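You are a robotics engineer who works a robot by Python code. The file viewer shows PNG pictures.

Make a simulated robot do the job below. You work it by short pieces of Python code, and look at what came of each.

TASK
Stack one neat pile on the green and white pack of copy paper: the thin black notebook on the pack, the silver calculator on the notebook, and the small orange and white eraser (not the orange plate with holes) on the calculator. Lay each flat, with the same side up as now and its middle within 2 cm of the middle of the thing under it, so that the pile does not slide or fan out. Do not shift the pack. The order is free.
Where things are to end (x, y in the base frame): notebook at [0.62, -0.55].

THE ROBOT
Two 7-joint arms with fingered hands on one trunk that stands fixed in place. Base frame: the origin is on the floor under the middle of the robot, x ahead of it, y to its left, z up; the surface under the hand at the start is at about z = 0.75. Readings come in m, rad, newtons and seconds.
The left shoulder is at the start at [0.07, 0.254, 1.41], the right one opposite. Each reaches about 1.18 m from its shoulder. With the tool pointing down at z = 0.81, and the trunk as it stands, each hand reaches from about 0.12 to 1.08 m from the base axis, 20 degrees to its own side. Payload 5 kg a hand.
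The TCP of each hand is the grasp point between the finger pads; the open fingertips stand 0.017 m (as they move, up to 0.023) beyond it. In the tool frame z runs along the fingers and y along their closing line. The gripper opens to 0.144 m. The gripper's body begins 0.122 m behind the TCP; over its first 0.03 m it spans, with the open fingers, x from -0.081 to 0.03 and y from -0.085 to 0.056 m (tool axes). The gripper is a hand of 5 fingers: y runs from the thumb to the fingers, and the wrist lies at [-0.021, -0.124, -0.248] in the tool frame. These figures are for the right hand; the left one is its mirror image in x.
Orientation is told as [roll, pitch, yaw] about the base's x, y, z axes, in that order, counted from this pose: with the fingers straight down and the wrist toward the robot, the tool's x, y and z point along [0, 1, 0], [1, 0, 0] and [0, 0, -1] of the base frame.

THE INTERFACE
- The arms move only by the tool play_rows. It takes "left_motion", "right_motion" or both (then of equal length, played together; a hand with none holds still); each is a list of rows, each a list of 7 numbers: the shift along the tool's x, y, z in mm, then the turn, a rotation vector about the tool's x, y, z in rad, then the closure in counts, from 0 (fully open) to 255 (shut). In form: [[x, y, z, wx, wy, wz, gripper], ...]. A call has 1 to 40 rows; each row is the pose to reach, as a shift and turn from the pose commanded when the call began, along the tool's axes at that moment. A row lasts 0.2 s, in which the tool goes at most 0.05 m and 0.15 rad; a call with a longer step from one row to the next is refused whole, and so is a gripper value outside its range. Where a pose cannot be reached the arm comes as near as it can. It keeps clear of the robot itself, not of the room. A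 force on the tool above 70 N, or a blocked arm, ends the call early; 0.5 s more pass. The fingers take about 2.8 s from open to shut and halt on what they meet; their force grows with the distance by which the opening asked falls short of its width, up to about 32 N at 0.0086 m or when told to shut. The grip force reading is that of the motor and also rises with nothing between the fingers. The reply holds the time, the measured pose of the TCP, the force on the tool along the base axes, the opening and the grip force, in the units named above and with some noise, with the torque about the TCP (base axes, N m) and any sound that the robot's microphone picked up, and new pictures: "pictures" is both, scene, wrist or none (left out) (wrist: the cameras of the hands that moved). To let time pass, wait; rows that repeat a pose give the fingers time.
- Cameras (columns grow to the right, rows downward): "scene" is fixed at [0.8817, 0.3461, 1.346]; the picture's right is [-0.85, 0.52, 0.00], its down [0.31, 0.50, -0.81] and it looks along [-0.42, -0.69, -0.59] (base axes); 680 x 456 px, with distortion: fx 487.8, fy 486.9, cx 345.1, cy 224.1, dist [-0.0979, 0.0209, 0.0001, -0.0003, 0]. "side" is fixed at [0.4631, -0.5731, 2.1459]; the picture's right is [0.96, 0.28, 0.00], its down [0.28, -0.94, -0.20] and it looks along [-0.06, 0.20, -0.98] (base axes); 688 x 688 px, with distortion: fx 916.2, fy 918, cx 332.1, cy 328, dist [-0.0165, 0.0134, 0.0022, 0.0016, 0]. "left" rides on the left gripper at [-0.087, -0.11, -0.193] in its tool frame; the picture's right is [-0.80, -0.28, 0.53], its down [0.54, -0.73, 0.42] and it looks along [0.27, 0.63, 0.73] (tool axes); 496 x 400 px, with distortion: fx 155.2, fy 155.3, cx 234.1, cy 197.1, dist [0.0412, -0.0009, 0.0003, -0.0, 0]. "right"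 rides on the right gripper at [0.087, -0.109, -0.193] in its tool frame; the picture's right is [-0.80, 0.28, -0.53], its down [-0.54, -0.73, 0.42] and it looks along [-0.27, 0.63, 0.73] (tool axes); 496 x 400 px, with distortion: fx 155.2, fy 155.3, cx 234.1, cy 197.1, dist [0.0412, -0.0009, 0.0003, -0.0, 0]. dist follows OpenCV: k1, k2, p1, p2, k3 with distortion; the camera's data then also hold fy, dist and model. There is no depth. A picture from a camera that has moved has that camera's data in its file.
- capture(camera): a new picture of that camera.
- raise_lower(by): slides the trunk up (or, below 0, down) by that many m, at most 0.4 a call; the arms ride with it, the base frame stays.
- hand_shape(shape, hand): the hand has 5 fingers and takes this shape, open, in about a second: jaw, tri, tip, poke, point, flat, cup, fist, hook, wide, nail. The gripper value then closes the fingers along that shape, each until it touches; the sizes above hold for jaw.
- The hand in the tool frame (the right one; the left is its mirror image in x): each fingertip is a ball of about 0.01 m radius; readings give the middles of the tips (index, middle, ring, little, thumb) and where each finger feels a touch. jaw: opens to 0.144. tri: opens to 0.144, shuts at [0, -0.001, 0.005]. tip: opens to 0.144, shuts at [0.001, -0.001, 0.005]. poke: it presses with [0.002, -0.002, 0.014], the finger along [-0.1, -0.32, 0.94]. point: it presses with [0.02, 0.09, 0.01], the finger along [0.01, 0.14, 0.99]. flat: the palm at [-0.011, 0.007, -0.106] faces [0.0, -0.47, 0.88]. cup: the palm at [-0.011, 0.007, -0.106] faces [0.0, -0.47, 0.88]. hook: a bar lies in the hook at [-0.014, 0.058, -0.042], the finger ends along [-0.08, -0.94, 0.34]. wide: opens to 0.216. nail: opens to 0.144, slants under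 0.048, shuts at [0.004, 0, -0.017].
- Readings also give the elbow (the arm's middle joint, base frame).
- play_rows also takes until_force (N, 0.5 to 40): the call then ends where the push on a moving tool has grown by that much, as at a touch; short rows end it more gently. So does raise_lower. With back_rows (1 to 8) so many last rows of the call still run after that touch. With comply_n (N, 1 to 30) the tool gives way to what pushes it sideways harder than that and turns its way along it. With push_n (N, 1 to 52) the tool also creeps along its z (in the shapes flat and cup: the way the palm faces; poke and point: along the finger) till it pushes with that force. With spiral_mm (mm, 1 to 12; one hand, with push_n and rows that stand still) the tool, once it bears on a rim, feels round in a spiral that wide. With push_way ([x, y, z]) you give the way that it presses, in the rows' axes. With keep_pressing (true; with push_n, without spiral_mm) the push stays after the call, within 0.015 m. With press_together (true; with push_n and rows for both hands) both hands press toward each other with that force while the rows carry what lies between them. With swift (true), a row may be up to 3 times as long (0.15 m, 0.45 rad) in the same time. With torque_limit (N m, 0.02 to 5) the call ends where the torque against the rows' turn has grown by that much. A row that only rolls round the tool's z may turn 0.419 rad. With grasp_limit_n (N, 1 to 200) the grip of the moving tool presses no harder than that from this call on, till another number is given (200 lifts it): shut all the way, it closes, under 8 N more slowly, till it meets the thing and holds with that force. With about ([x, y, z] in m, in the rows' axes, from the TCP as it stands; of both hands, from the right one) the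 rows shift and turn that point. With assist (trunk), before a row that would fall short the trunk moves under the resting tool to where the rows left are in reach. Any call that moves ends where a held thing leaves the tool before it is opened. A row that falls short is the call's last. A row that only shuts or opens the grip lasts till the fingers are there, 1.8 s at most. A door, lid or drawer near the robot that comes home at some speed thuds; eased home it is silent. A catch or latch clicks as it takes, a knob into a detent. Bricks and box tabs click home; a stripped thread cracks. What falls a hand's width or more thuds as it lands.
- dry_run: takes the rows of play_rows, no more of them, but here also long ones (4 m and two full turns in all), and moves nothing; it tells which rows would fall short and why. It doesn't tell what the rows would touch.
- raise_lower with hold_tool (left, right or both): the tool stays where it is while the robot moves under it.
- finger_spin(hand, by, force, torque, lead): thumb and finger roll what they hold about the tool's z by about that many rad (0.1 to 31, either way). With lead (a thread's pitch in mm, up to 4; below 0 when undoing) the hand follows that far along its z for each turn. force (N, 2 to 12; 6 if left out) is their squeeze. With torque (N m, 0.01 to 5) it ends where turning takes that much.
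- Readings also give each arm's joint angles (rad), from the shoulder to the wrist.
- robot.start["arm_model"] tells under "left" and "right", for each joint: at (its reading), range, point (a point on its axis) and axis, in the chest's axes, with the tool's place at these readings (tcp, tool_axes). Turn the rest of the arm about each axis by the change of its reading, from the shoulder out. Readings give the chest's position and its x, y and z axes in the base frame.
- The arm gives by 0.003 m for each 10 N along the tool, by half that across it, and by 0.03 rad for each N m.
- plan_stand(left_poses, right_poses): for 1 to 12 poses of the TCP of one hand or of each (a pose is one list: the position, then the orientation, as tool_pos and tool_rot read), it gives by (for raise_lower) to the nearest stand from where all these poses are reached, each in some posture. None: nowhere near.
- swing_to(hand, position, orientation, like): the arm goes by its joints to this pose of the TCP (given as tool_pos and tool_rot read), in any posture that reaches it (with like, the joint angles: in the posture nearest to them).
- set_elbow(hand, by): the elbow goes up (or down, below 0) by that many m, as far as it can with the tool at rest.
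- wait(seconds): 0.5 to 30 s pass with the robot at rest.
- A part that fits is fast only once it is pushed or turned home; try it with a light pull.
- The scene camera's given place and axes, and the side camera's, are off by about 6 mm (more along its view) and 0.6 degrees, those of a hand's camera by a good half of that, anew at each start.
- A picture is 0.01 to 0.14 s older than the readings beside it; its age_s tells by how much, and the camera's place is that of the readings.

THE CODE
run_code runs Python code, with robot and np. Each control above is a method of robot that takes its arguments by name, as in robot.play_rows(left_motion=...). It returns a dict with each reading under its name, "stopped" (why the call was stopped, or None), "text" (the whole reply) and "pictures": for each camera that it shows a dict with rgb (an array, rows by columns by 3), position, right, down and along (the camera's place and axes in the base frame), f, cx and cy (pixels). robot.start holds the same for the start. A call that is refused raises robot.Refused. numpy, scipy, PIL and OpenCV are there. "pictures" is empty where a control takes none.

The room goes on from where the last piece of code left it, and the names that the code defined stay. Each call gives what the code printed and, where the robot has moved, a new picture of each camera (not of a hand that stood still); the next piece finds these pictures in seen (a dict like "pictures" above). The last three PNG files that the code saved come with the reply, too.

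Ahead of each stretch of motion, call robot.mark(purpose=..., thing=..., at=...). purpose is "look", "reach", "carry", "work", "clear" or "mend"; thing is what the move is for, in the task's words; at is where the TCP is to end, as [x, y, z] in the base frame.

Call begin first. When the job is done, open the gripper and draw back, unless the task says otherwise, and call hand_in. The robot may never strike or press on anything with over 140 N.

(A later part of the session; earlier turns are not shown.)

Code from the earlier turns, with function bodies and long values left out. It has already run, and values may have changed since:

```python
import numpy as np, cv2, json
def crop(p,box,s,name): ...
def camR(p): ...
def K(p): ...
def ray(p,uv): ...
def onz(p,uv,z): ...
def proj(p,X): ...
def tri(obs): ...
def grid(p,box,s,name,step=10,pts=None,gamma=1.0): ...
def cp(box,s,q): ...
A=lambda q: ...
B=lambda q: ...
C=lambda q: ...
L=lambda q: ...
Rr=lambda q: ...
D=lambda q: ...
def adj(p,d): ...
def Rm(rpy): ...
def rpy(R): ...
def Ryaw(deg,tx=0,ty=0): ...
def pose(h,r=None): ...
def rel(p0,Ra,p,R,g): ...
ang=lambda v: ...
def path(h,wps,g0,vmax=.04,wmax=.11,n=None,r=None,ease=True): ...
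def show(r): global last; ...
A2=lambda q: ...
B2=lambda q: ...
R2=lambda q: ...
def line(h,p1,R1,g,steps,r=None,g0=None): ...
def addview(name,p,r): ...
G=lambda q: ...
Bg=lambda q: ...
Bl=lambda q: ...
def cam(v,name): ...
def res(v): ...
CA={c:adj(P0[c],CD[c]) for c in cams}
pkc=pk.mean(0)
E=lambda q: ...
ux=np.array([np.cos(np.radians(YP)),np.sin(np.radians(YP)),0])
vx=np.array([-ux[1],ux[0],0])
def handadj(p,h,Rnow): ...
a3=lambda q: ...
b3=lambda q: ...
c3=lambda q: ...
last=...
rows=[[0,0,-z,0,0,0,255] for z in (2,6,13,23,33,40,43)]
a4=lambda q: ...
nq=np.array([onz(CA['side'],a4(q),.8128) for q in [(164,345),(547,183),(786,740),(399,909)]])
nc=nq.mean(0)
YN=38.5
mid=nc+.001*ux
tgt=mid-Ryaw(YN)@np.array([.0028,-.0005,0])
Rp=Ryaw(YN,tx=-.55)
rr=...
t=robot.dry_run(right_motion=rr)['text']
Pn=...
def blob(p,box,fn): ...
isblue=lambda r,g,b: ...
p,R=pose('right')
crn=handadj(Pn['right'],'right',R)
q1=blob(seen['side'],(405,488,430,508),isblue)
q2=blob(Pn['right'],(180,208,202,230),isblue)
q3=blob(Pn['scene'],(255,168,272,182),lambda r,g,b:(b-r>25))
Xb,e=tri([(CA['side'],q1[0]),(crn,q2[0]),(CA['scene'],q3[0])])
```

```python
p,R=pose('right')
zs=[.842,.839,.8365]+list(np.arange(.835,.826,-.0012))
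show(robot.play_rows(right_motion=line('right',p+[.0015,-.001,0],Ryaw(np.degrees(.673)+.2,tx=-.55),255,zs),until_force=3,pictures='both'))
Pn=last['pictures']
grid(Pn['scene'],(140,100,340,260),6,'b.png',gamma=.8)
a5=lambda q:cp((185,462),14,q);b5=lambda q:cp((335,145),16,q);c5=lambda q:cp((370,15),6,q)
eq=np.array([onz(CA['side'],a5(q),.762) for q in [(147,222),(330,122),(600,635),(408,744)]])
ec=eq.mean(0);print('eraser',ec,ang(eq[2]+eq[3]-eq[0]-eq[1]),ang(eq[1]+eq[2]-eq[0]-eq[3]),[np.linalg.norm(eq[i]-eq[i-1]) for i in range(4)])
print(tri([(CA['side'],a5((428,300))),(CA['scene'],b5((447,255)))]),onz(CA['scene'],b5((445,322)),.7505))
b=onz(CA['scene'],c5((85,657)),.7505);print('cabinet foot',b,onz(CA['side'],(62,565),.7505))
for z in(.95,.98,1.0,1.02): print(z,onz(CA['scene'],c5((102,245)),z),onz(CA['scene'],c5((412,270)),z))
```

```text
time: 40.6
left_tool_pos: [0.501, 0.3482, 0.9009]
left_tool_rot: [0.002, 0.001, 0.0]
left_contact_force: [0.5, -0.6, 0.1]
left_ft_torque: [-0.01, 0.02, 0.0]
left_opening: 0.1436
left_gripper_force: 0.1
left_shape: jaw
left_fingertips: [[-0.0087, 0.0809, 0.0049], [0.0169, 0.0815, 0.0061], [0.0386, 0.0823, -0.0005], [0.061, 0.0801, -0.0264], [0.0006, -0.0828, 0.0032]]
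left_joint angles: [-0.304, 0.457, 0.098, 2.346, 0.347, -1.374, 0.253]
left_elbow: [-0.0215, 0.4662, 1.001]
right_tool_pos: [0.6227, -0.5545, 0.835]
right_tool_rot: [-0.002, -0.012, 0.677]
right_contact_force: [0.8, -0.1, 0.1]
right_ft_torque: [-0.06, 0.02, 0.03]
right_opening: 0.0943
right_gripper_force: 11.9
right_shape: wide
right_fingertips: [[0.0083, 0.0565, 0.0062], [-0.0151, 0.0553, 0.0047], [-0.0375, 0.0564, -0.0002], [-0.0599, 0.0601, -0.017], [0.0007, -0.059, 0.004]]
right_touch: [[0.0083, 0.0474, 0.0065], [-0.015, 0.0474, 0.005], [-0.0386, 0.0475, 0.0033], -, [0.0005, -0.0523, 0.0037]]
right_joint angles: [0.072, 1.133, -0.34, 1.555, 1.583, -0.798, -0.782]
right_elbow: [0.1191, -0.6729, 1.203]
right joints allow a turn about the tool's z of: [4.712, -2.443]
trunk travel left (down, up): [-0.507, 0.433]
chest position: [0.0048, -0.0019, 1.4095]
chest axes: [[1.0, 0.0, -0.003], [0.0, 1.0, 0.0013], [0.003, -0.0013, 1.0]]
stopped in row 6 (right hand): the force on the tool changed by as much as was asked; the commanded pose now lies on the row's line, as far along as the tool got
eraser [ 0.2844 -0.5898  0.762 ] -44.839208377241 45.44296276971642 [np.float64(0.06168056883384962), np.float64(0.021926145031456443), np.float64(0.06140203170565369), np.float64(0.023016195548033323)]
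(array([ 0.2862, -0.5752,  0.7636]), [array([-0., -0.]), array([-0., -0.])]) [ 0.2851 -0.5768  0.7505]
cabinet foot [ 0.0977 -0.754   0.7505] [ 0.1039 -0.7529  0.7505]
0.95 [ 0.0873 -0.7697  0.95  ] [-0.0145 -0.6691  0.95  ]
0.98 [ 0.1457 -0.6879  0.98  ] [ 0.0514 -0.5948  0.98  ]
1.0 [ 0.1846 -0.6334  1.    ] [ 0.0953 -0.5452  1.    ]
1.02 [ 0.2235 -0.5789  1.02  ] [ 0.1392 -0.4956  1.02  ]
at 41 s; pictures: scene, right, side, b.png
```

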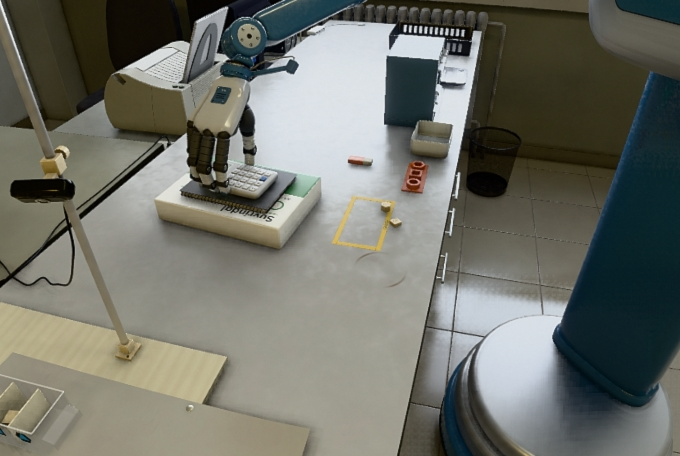

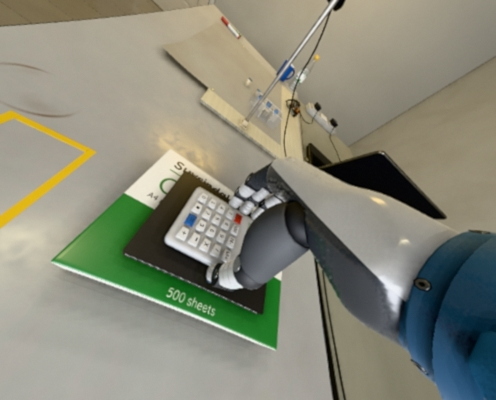

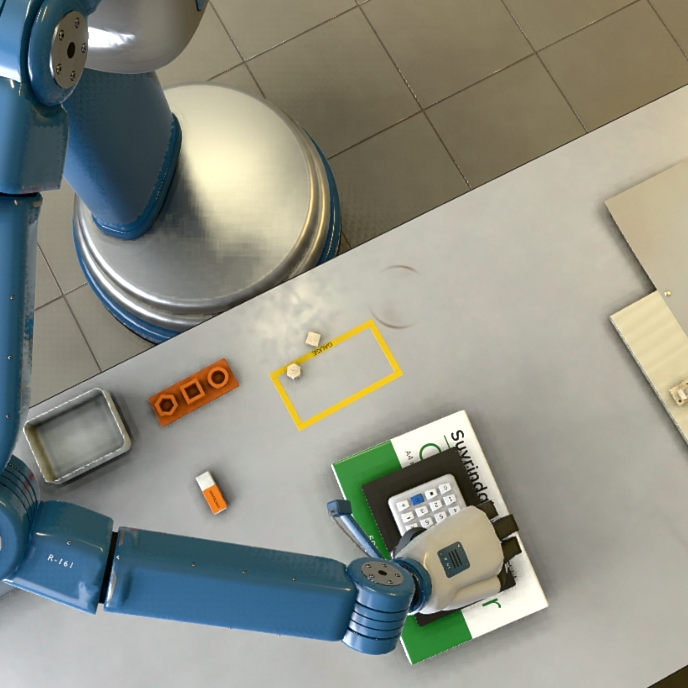

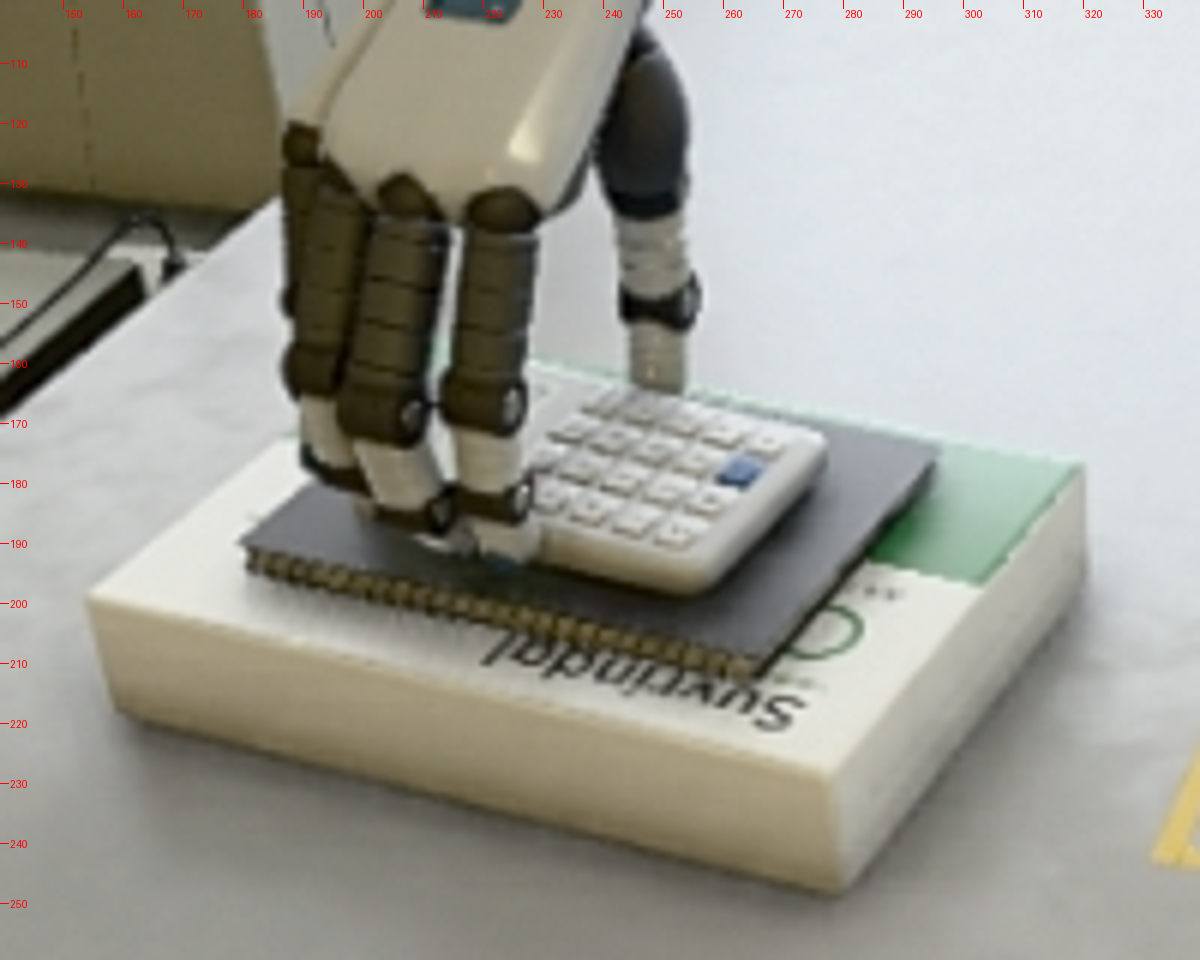

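```python
YE=45.2
Re=Ryaw(YE,tx=-1.5)
ge=ec-Ryaw(YE)@np.array([.002,-.0007,0])
p,R=pose('right')
wps=lambda:[(p+[0,0,.030],R,121),([.56,-.560,.876],Ryaw(40),135),([.42,-.577,.858],Ryaw(43.5),185),([ge[0]+.012,ge[1]+.001,.815],Re,205),([ge[0],ge[1],.793],Re,207)]
rr=path('right',wps(),121,vmax=.034)
t=robot.dry_run(right_motion=rr)['text'];print(len(rr),ge,t)
if 'fall short' not in t:
    robot.mark(purpose='clear',thing='silver calculator',at=list(p+[0,0,.030]))
    r=robot.play_rows(right_motion=[[0,0,0,0,0,0,121]]);print(r['right_opening'],r['right_contact_force'],r['stopped'],r.get('right_touch'))
    last=r
    if r['right_opening']>.111:
        rr=path('right',wps(),121,vmax=.034)
        robot.mark(purpose='reach',thing='small orange and white eraser',at=[ge[0],ge[1],.769])
        show(robot.play_rows(right_motion=rr,pictures='both'))
        Pn=last['pictures']
        grid(Pn['scene'],(310,95,410,185),10,'b.png')
        grid(Pn['right'],(180,180,290,290),9,'c.png')
```

```text
15 [ 0.2863 -0.5908  0.762 ] every row is in reach
right fingertips at the last pose, as now bent (base frame): [[0.321, -0.546, 0.788], [0.337, -0.562, 0.789], [0.354, -0.578, 0.794], [0.372, -0.591, 0.811], [0.245, -0.634, 0.787]]
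0.1126 [0.2, 0.4, -0.6] None None
time: 46.2
left_tool_pos: [0.5009, 0.3484, 0.9009]
left_tool_rot: [0.002, 0.001, 0.0]
left_contact_force: [-0.3, 0.3, 0.5]
left_ft_torque: [0.02, -0.04, -0.01]
left_opening: 0.1436
left_gripper_force: 0.0
left_shape: jaw
left_fingertips: [[-0.0087, 0.0809, 0.0049], [0.0169, 0.0815, 0.0061], [0.0386, 0.0823, -0.0005], [0.0618, 0.0793, -0.0267], [0.0006, -0.0828, 0.0032]]
left_joint angles: [-0.302, 0.457, 0.096, 2.34, 0.347, -1.372, 0.253]
left_elbow: [-0.0194, 0.4625, 0.9985]
right_tool_pos: [0.2857, -0.5912, 0.7925]
right_tool_rot: [-0.005, -0.029, 0.79]
right_contact_force: [-0.3, 0.1, 0.4]
right_ft_torque: [0.01, 0.02, -0.01]
right_opening: 0.0432
right_gripper_force: 0.1
right_shape: wide
right_fingertips: [[0.008, 0.0298, 0.0061], [-0.0152, 0.0314, 0.0048], [-0.0392, 0.032, -0.0005], [-0.0614, 0.0338, -0.0162], [-0.0001, -0.0322, 0.0036]]
right_joint angles: [1.285, 1.801, -2.335, 1.861, 2.88, -0.335, -2.128]
right_elbow: [-0.0154, -0.7153, 1.4088]
right joints allow a turn about the tool's z of: [1.396, -3.142]
trunk travel left (down, up): [-0.507, 0.433]
chest position: [0.0022, -0.0027, 1.4102]
chest axes: [[1.0, 0.0, -0.0017], [0.0, 1.0, 0.0014], [0.0017, -0.0014, 1.0]]
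at 46 s; pictures: scene, right, side, b.png, c.png
```

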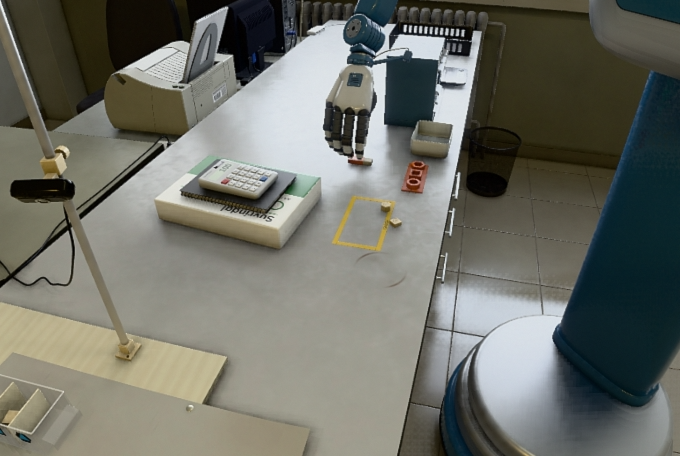

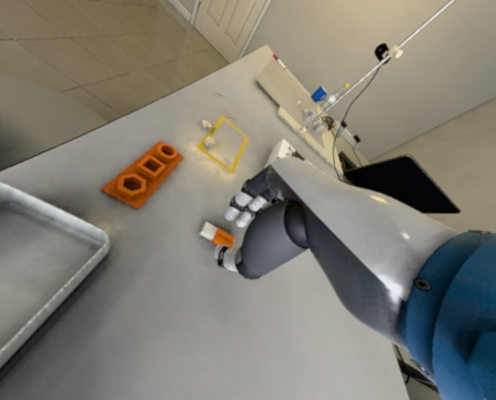

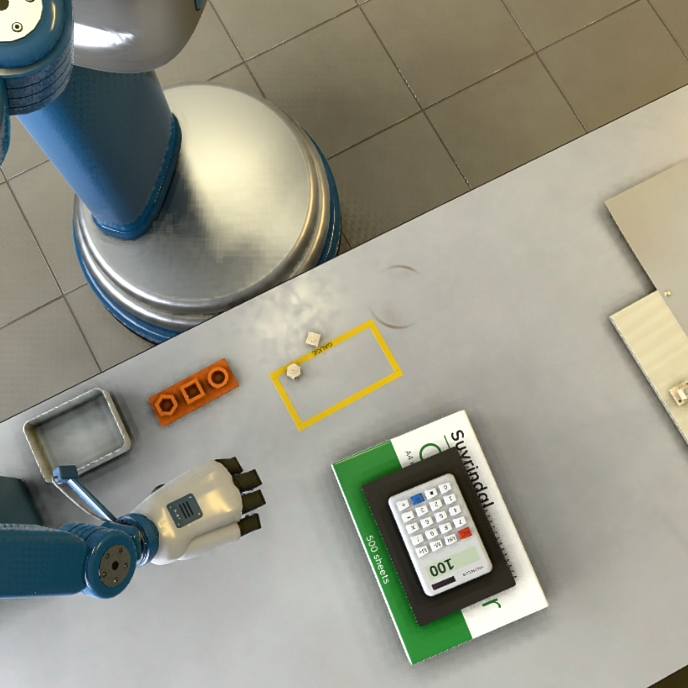

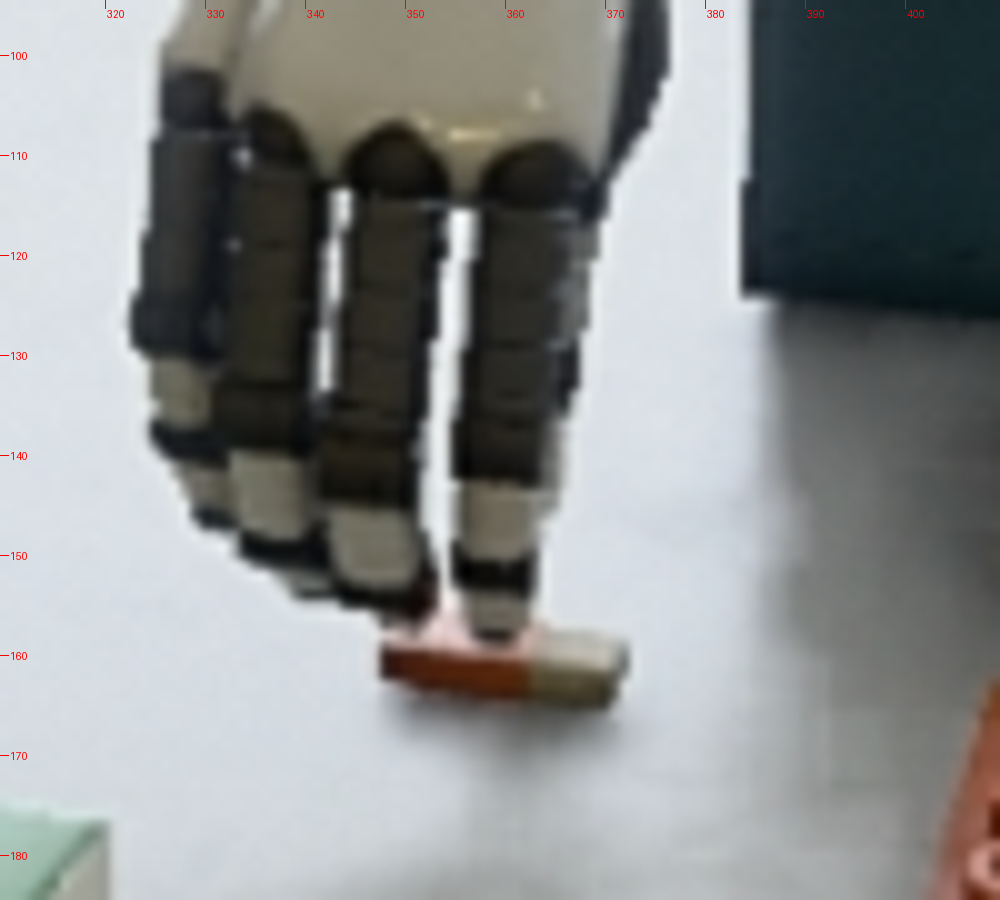

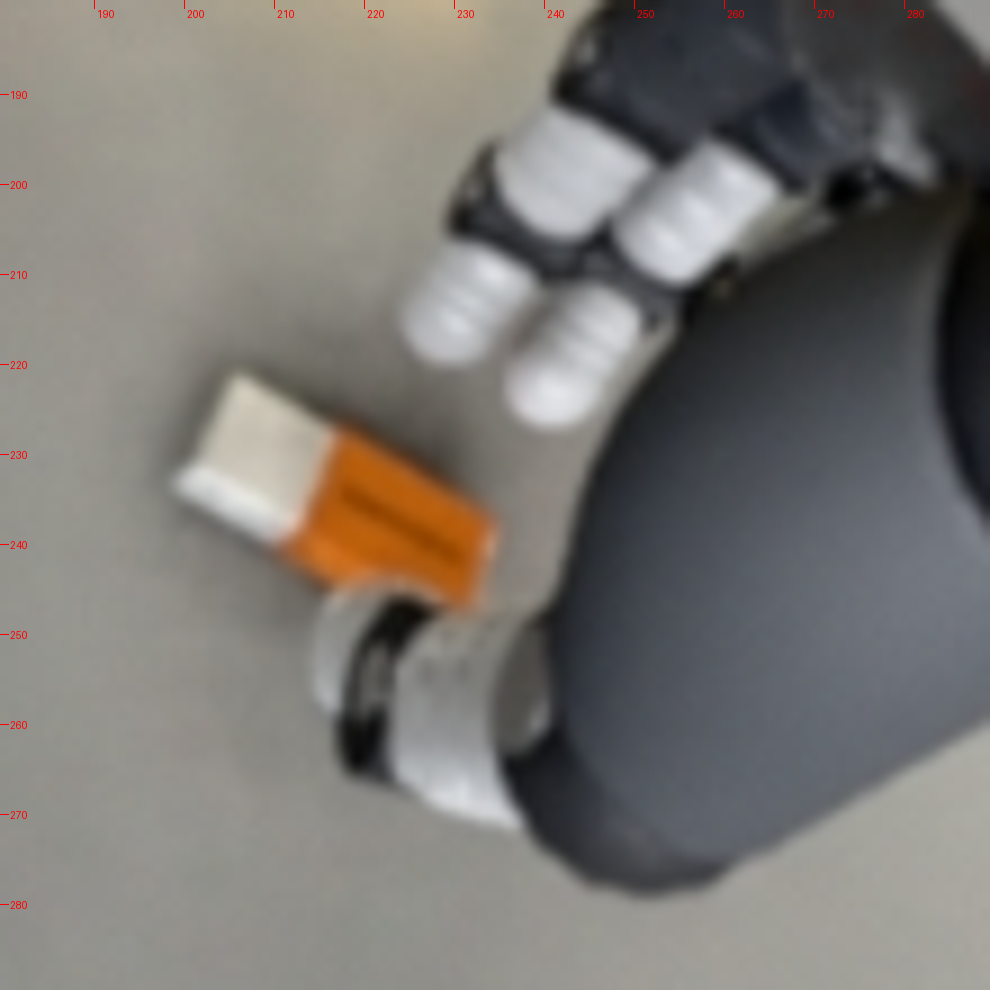

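```python
p,R=pose('right');crn=handadj(Pn['right'],'right',R)
c6=lambda q:cp((180,180),9,q)
sidec=[(147,222),(330,122),(600,635),(408,744),(428,300),(240,413)]
rc=[(190,468),(238,370),(502,520),(470,610),(340,425),(300,520)]
for a,b in zip(sidec,rc):
    X,e=tri([(CA['side'],a5(a)),(crn,c6(b))]);print(X,e,R.T@(X-p),R.T@(onz(crn,c6(b),.763)-p))
tips=p+np.array(last['right_fingertips'])@R.T
grid(Pn['right'],(180,180,290,290),9,'c.png',pts=list(proj(crn,tips))+list(proj(crn,eq)))
Rpl=Ryaw(38.7,tx=-1.5,ty=-3)
rows=[rel(p,R,[ge[0],ge[1],.769],Re,207),rel(p,R,[ge[0],ge[1],.80],Re,207),rel(p,R,[.42,-.577,.86],Ryaw(43),207),rel(p,R,[.617,-.553,.87],Rpl,207),rel(p,R,[.617,-.553,.85],Rpl,207)]
print(robot.dry_run(right_motion=rows)['text'])
grid(seen['side'],(370,460,510,610),7,'a.png',gamma=1.2)
grid(seen['scene'],(185,145,300,215),10,'b.png',gamma=1.1)
```

```text
[ 0.2551 -0.5761  0.7638] [array([0. , 0.2]), array([-0.1, -0.1])] [ 0.0325 -0.0116  0.0282] [ 0.0321 -0.0114  0.029 ]
[ 0.2706 -0.5609  0.7629] [array([0. , 0.4]), array([-0.2, -0.3])] [0.0322 0.01   0.0298] [0.0318 0.0097 0.0296]
[ 0.3144 -0.6033  0.7636] [array([0. , 0.1]), array([-0., -0.])] [-0.0288  0.0108  0.0293] [-0.0292  0.0111  0.03  ]
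[ 0.2986 -0.618   0.7655] [array([ 0.3, -1.1]), array([0.4, 1. ])] [-0.0279 -0.0108  0.0268] [-0.028  -0.0085  0.0294]
[ 0.2865 -0.5759  0.764 ] [array([-0. ,  0.5]), array([-0.2, -0.4])] [0.0104 0.0106 0.0288] [0.0094 0.0107 0.0298]
[ 0.271  -0.5915  0.7659] [array([ 0.1, -0.4]), array([0.1, 0.3])] [ 0.0104 -0.0114  0.0262] [ 0.0098 -0.0097  0.0292]
every row is in reach
right fingertips at the last pose, as now bent (base frame): [[0.637, -0.529, 0.844], [0.652, -0.546, 0.846], [0.668, -0.564, 0.852], [0.682, -0.579, 0.87], [0.594, -0.574, 0.844]]
at 46 s; pictures: scene, side, c.png, a.png, b.png
```

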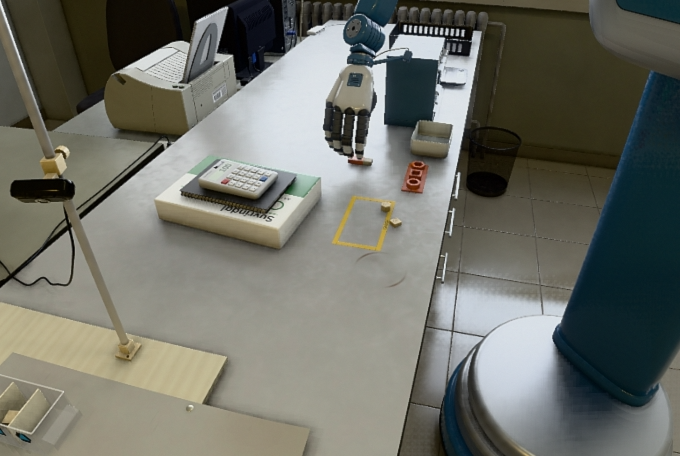

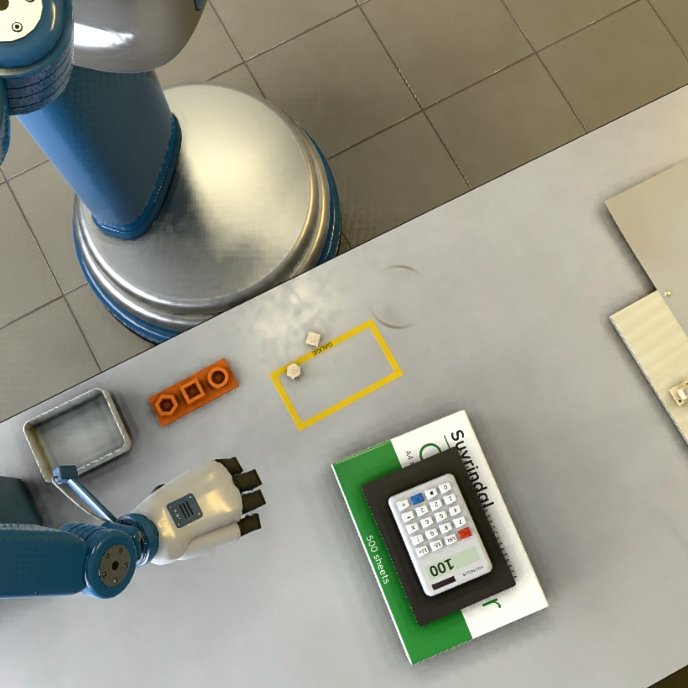

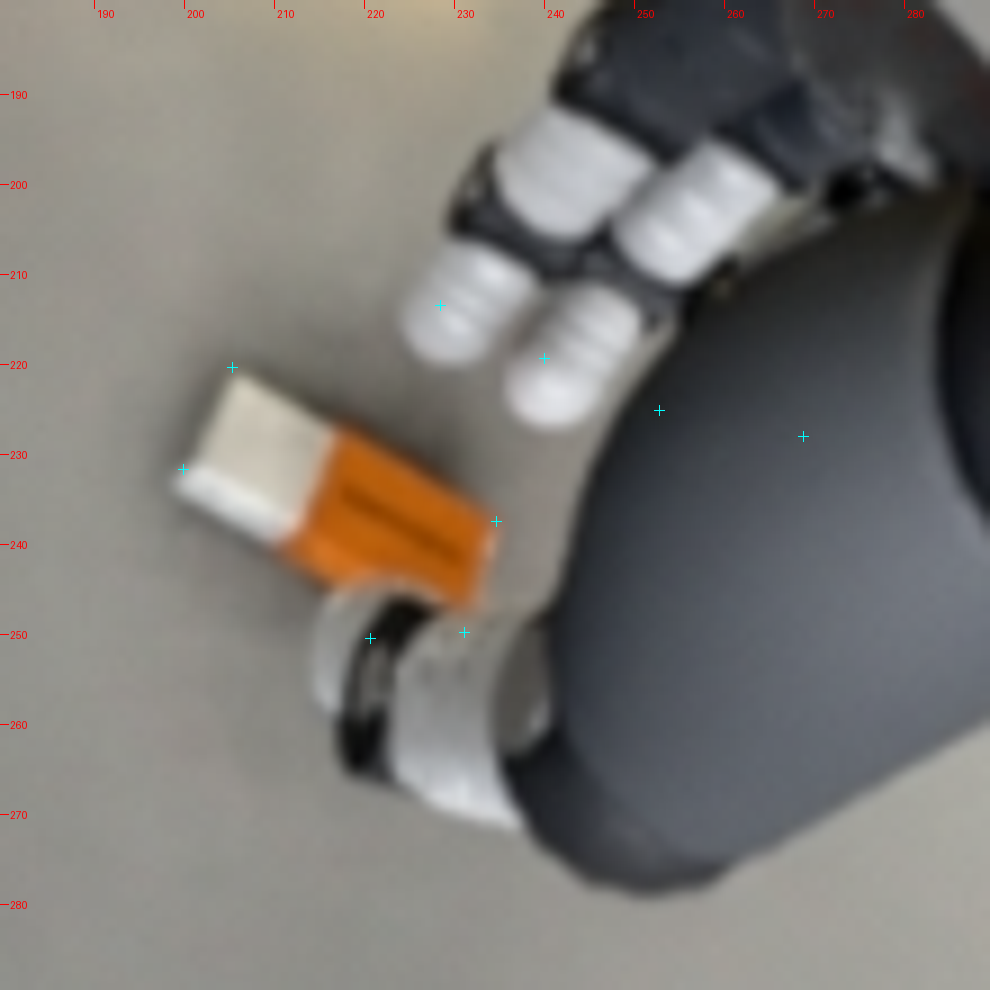

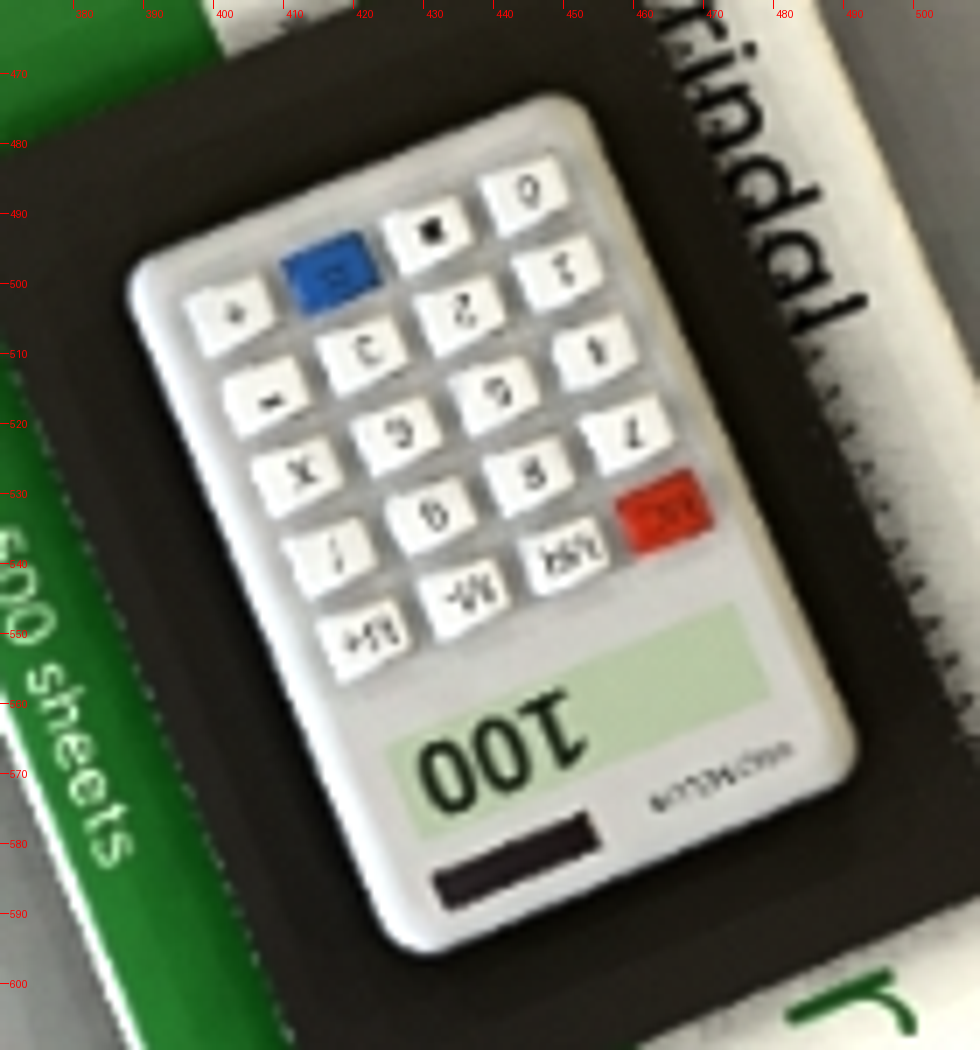

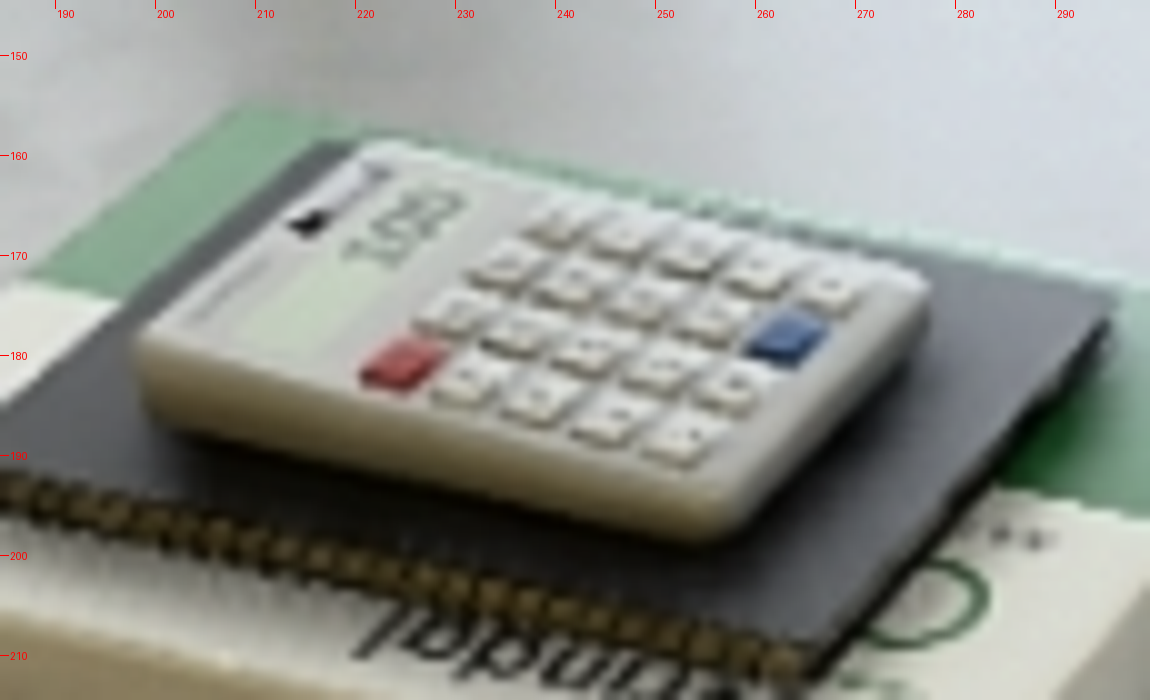

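```python
rows=[[0,0,z,0,0,0,g] for z,g in ((5,207),(12,209),(18.5,211),(22.5,213),(24.2,214),(24.2,255),(24.2,255),(24.2,255))]
show(robot.play_rows(right_motion=rows,grasp_limit_n=8,pictures='both'))
Pn=last['pictures'];Pge=Pn;rge=last
grid(Pn['scene'],(310,95,410,185),10,'b.png')
grid(Pn['right'],(180,180,290,290),9,'c.png')
```

```text
time: 49.3
left_tool_pos: [0.5008, 0.3484, 0.9008]
left_tool_rot: [0.002, 0.001, 0.0]
left_contact_force: [0.5, -0.3, 0.1]
left_mean force: [-0.02, -0.01, -0.17]
left_ft_torque: [-0.02, 0.0, 0.01]
left_opening: 0.1436
left_gripper_force: 0.1
left_shape: jaw
left_fingertips: [[-0.0087, 0.0809, 0.0049], [0.0169, 0.0815, 0.0061], [0.0386, 0.0823, -0.0005], [0.0618, 0.0793, -0.0267], [0.0006, -0.0828, 0.0032]]
left_joint angles: [-0.302, 0.457, 0.096, 2.34, 0.347, -1.372, 0.253]
left_elbow: [-0.0194, 0.4625, 0.9985]
right_tool_pos: [0.2872, -0.5909, 0.7687]
right_tool_rot: [-0.005, -0.029, 0.79]
right_contact_force: [-0.7, 0.0, 2.4]
right_mean force: [-0.21, -0.07, 2.69]
right_ft_torque: [0.02, 0.05, 0.02]
right_opening: 0.0135
right_gripper_force: 8.4
right_shape: wide
right_fingertips: [[0.0082, 0.0161, 0.0058], [-0.0162, 0.0173, 0.0064], [-0.0387, 0.0103, -0.0003], [-0.0597, 0.0129, -0.0175], [0.0001, -0.0223, 0.0037]]
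right_touch: [[0.0082, 0.0073, 0.0079], [-0.0163, 0.0089, 0.0082], -, -, [-0.0002, -0.0142, 0.0067]]
right_joint angles: [1.485, 1.784, -2.541, 1.817, 2.876, -0.335, -2.145]
right_elbow: [-0.0132, -0.7145, 1.3912]
right joints allow a turn about the tool's z of: [0.0, -3.142]
trunk travel left (down, up): [-0.507, 0.433]
chest position: [0.002, -0.0025, 1.4102]
chest axes: [[1.0, 0.0, -0.0016], [0.0, 1.0, 0.0013], [0.0016, -0.0013, 1.0]]
at 49 s; pictures: scene, right, side, b.png, c.png
```

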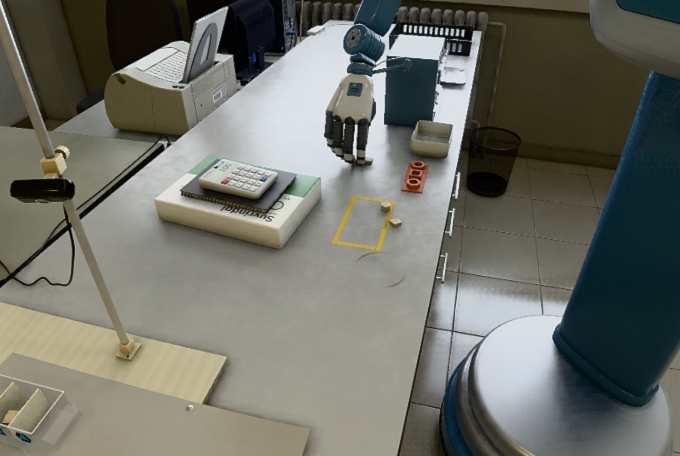

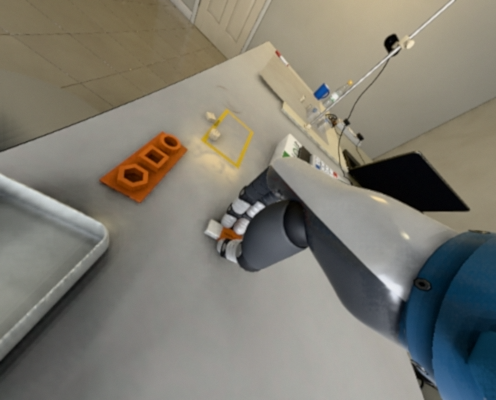

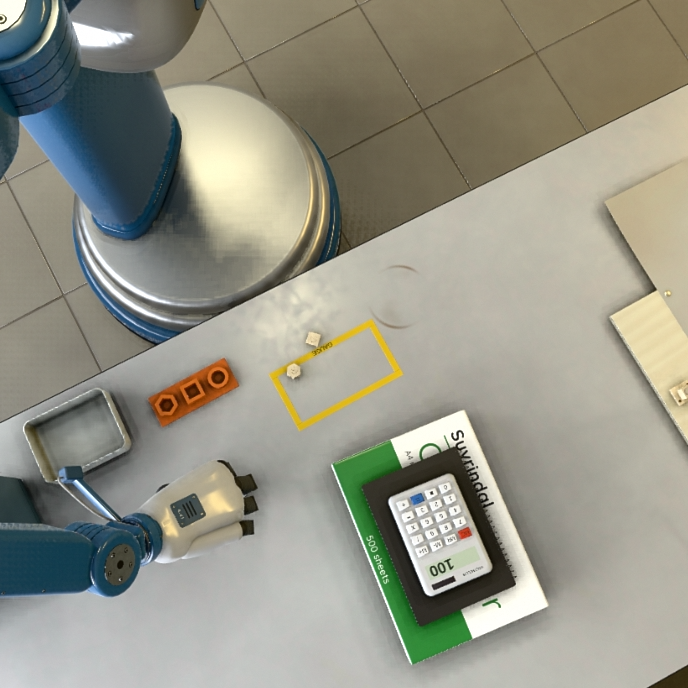

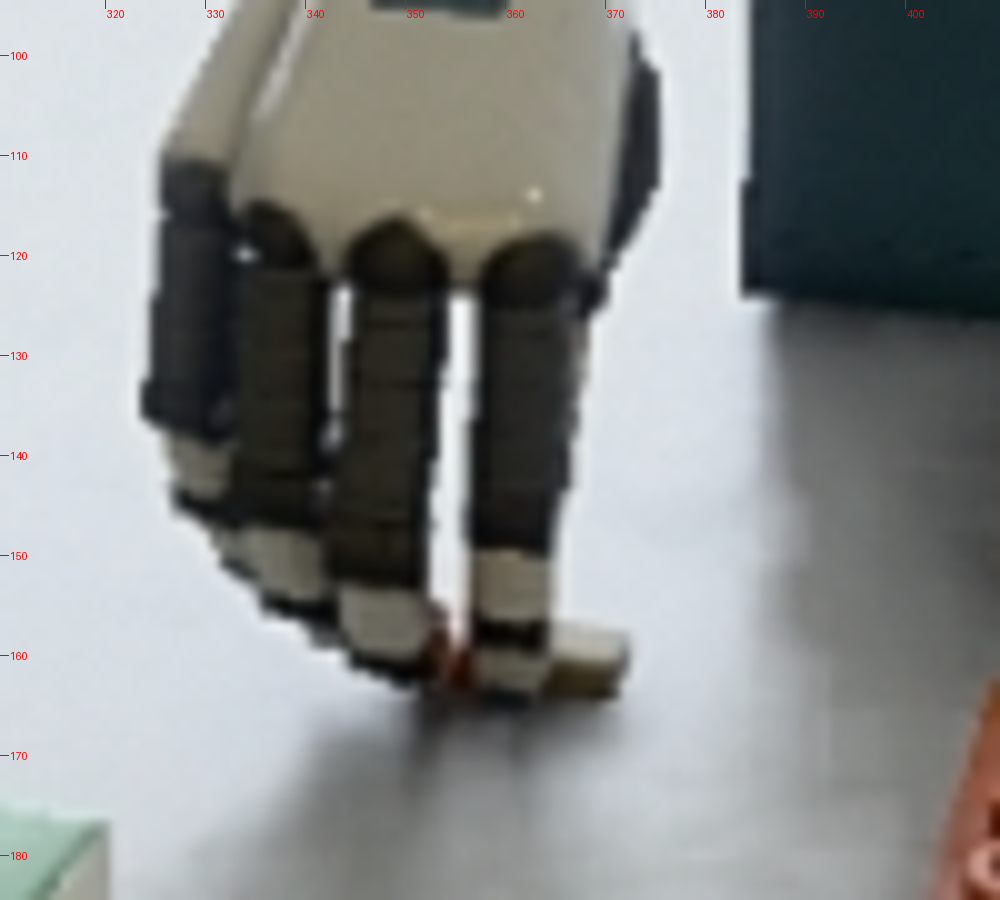

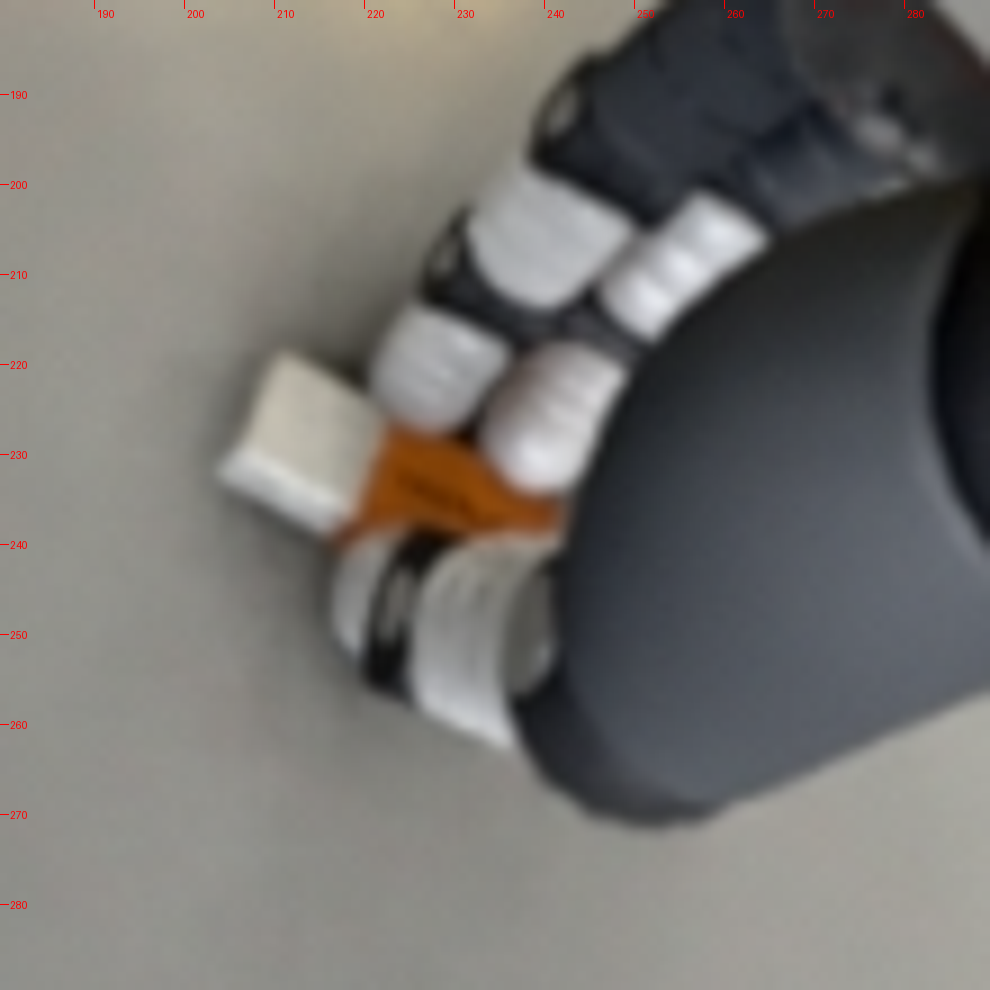

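```python
robot.mark(purpose='carry',thing='small orange and white eraser',at=[.617,-.551,.851])
rows=[[0,0,-z,0,0,0,255] for z in (2,5,10,16,21,24)]
show(robot.play_rows(right_motion=rows,pictures='both'))
Pn=last['pictures']
grid(Pn['scene'],(310,95,410,185),10,'b.png')
grid(Pn['right'],(180,180,290,290),9,'c.png')
```

```text
time: 50.9
left_tool_pos: [0.5008, 0.3484, 0.9009]
left_tool_rot: [0.002, 0.001, 0.0]
left_contact_force: [-0.2, -0.4, -0.8]
left_ft_torque: [0.01, 0.03, -0.02]
left_opening: 0.1436
left_gripper_force: 0.1
left_shape: jaw
left_fingertips: [[-0.0087, 0.0809, 0.0049], [0.0169, 0.0815, 0.0061], [0.0386, 0.0823, -0.0005], [0.0618, 0.0793, -0.0267], [0.0006, -0.0828, 0.0032]]
left_joint angles: [-0.298, 0.459, 0.098, 2.344, 0.349, -1.379, 0.255]
left_elbow: [-0.0186, 0.466, 0.9994]
right_tool_pos: [0.2864, -0.591, 0.7925]
right_tool_rot: [-0.005, -0.029, 0.79]
right_contact_force: [0.7, 0.4, -0.2]
right_ft_torque: [0.01, -0.01, 0.01]
right_opening: 0.0135
right_gripper_force: 8.4
right_shape: wide
right_fingertips: [[0.0083, 0.0165, 0.0073], [-0.0162, 0.0173, 0.0064], [-0.0387, 0.0103, -0.0003], [-0.0597, 0.0129, -0.0175], [0.0001, -0.0223, 0.0037]]
right_touch: [[0.0076, 0.0091, 0.009], [-0.0159, 0.009, 0.0076], -, -, [0.0, -0.0129, 0.0065]]
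right_joint angles: [1.4, 1.836, -2.409, 1.868, 2.712, -0.351, -1.986]
right_elbow: [-0.0337, -0.7122, 1.4005]
right joints allow a turn about the tool's z of: [0.524, -3.142]
trunk travel left (down, up): [-0.507, 0.433]
chest position: [0.0019, -0.0022, 1.4064]
chest axes: [[1.0, 0.0, -0.0016], [0.0, 1.0, 0.0015], [0.0016, -0.0015, 1.0]]
at 51 s; pictures: scene, right, side, b.png, c.png
```

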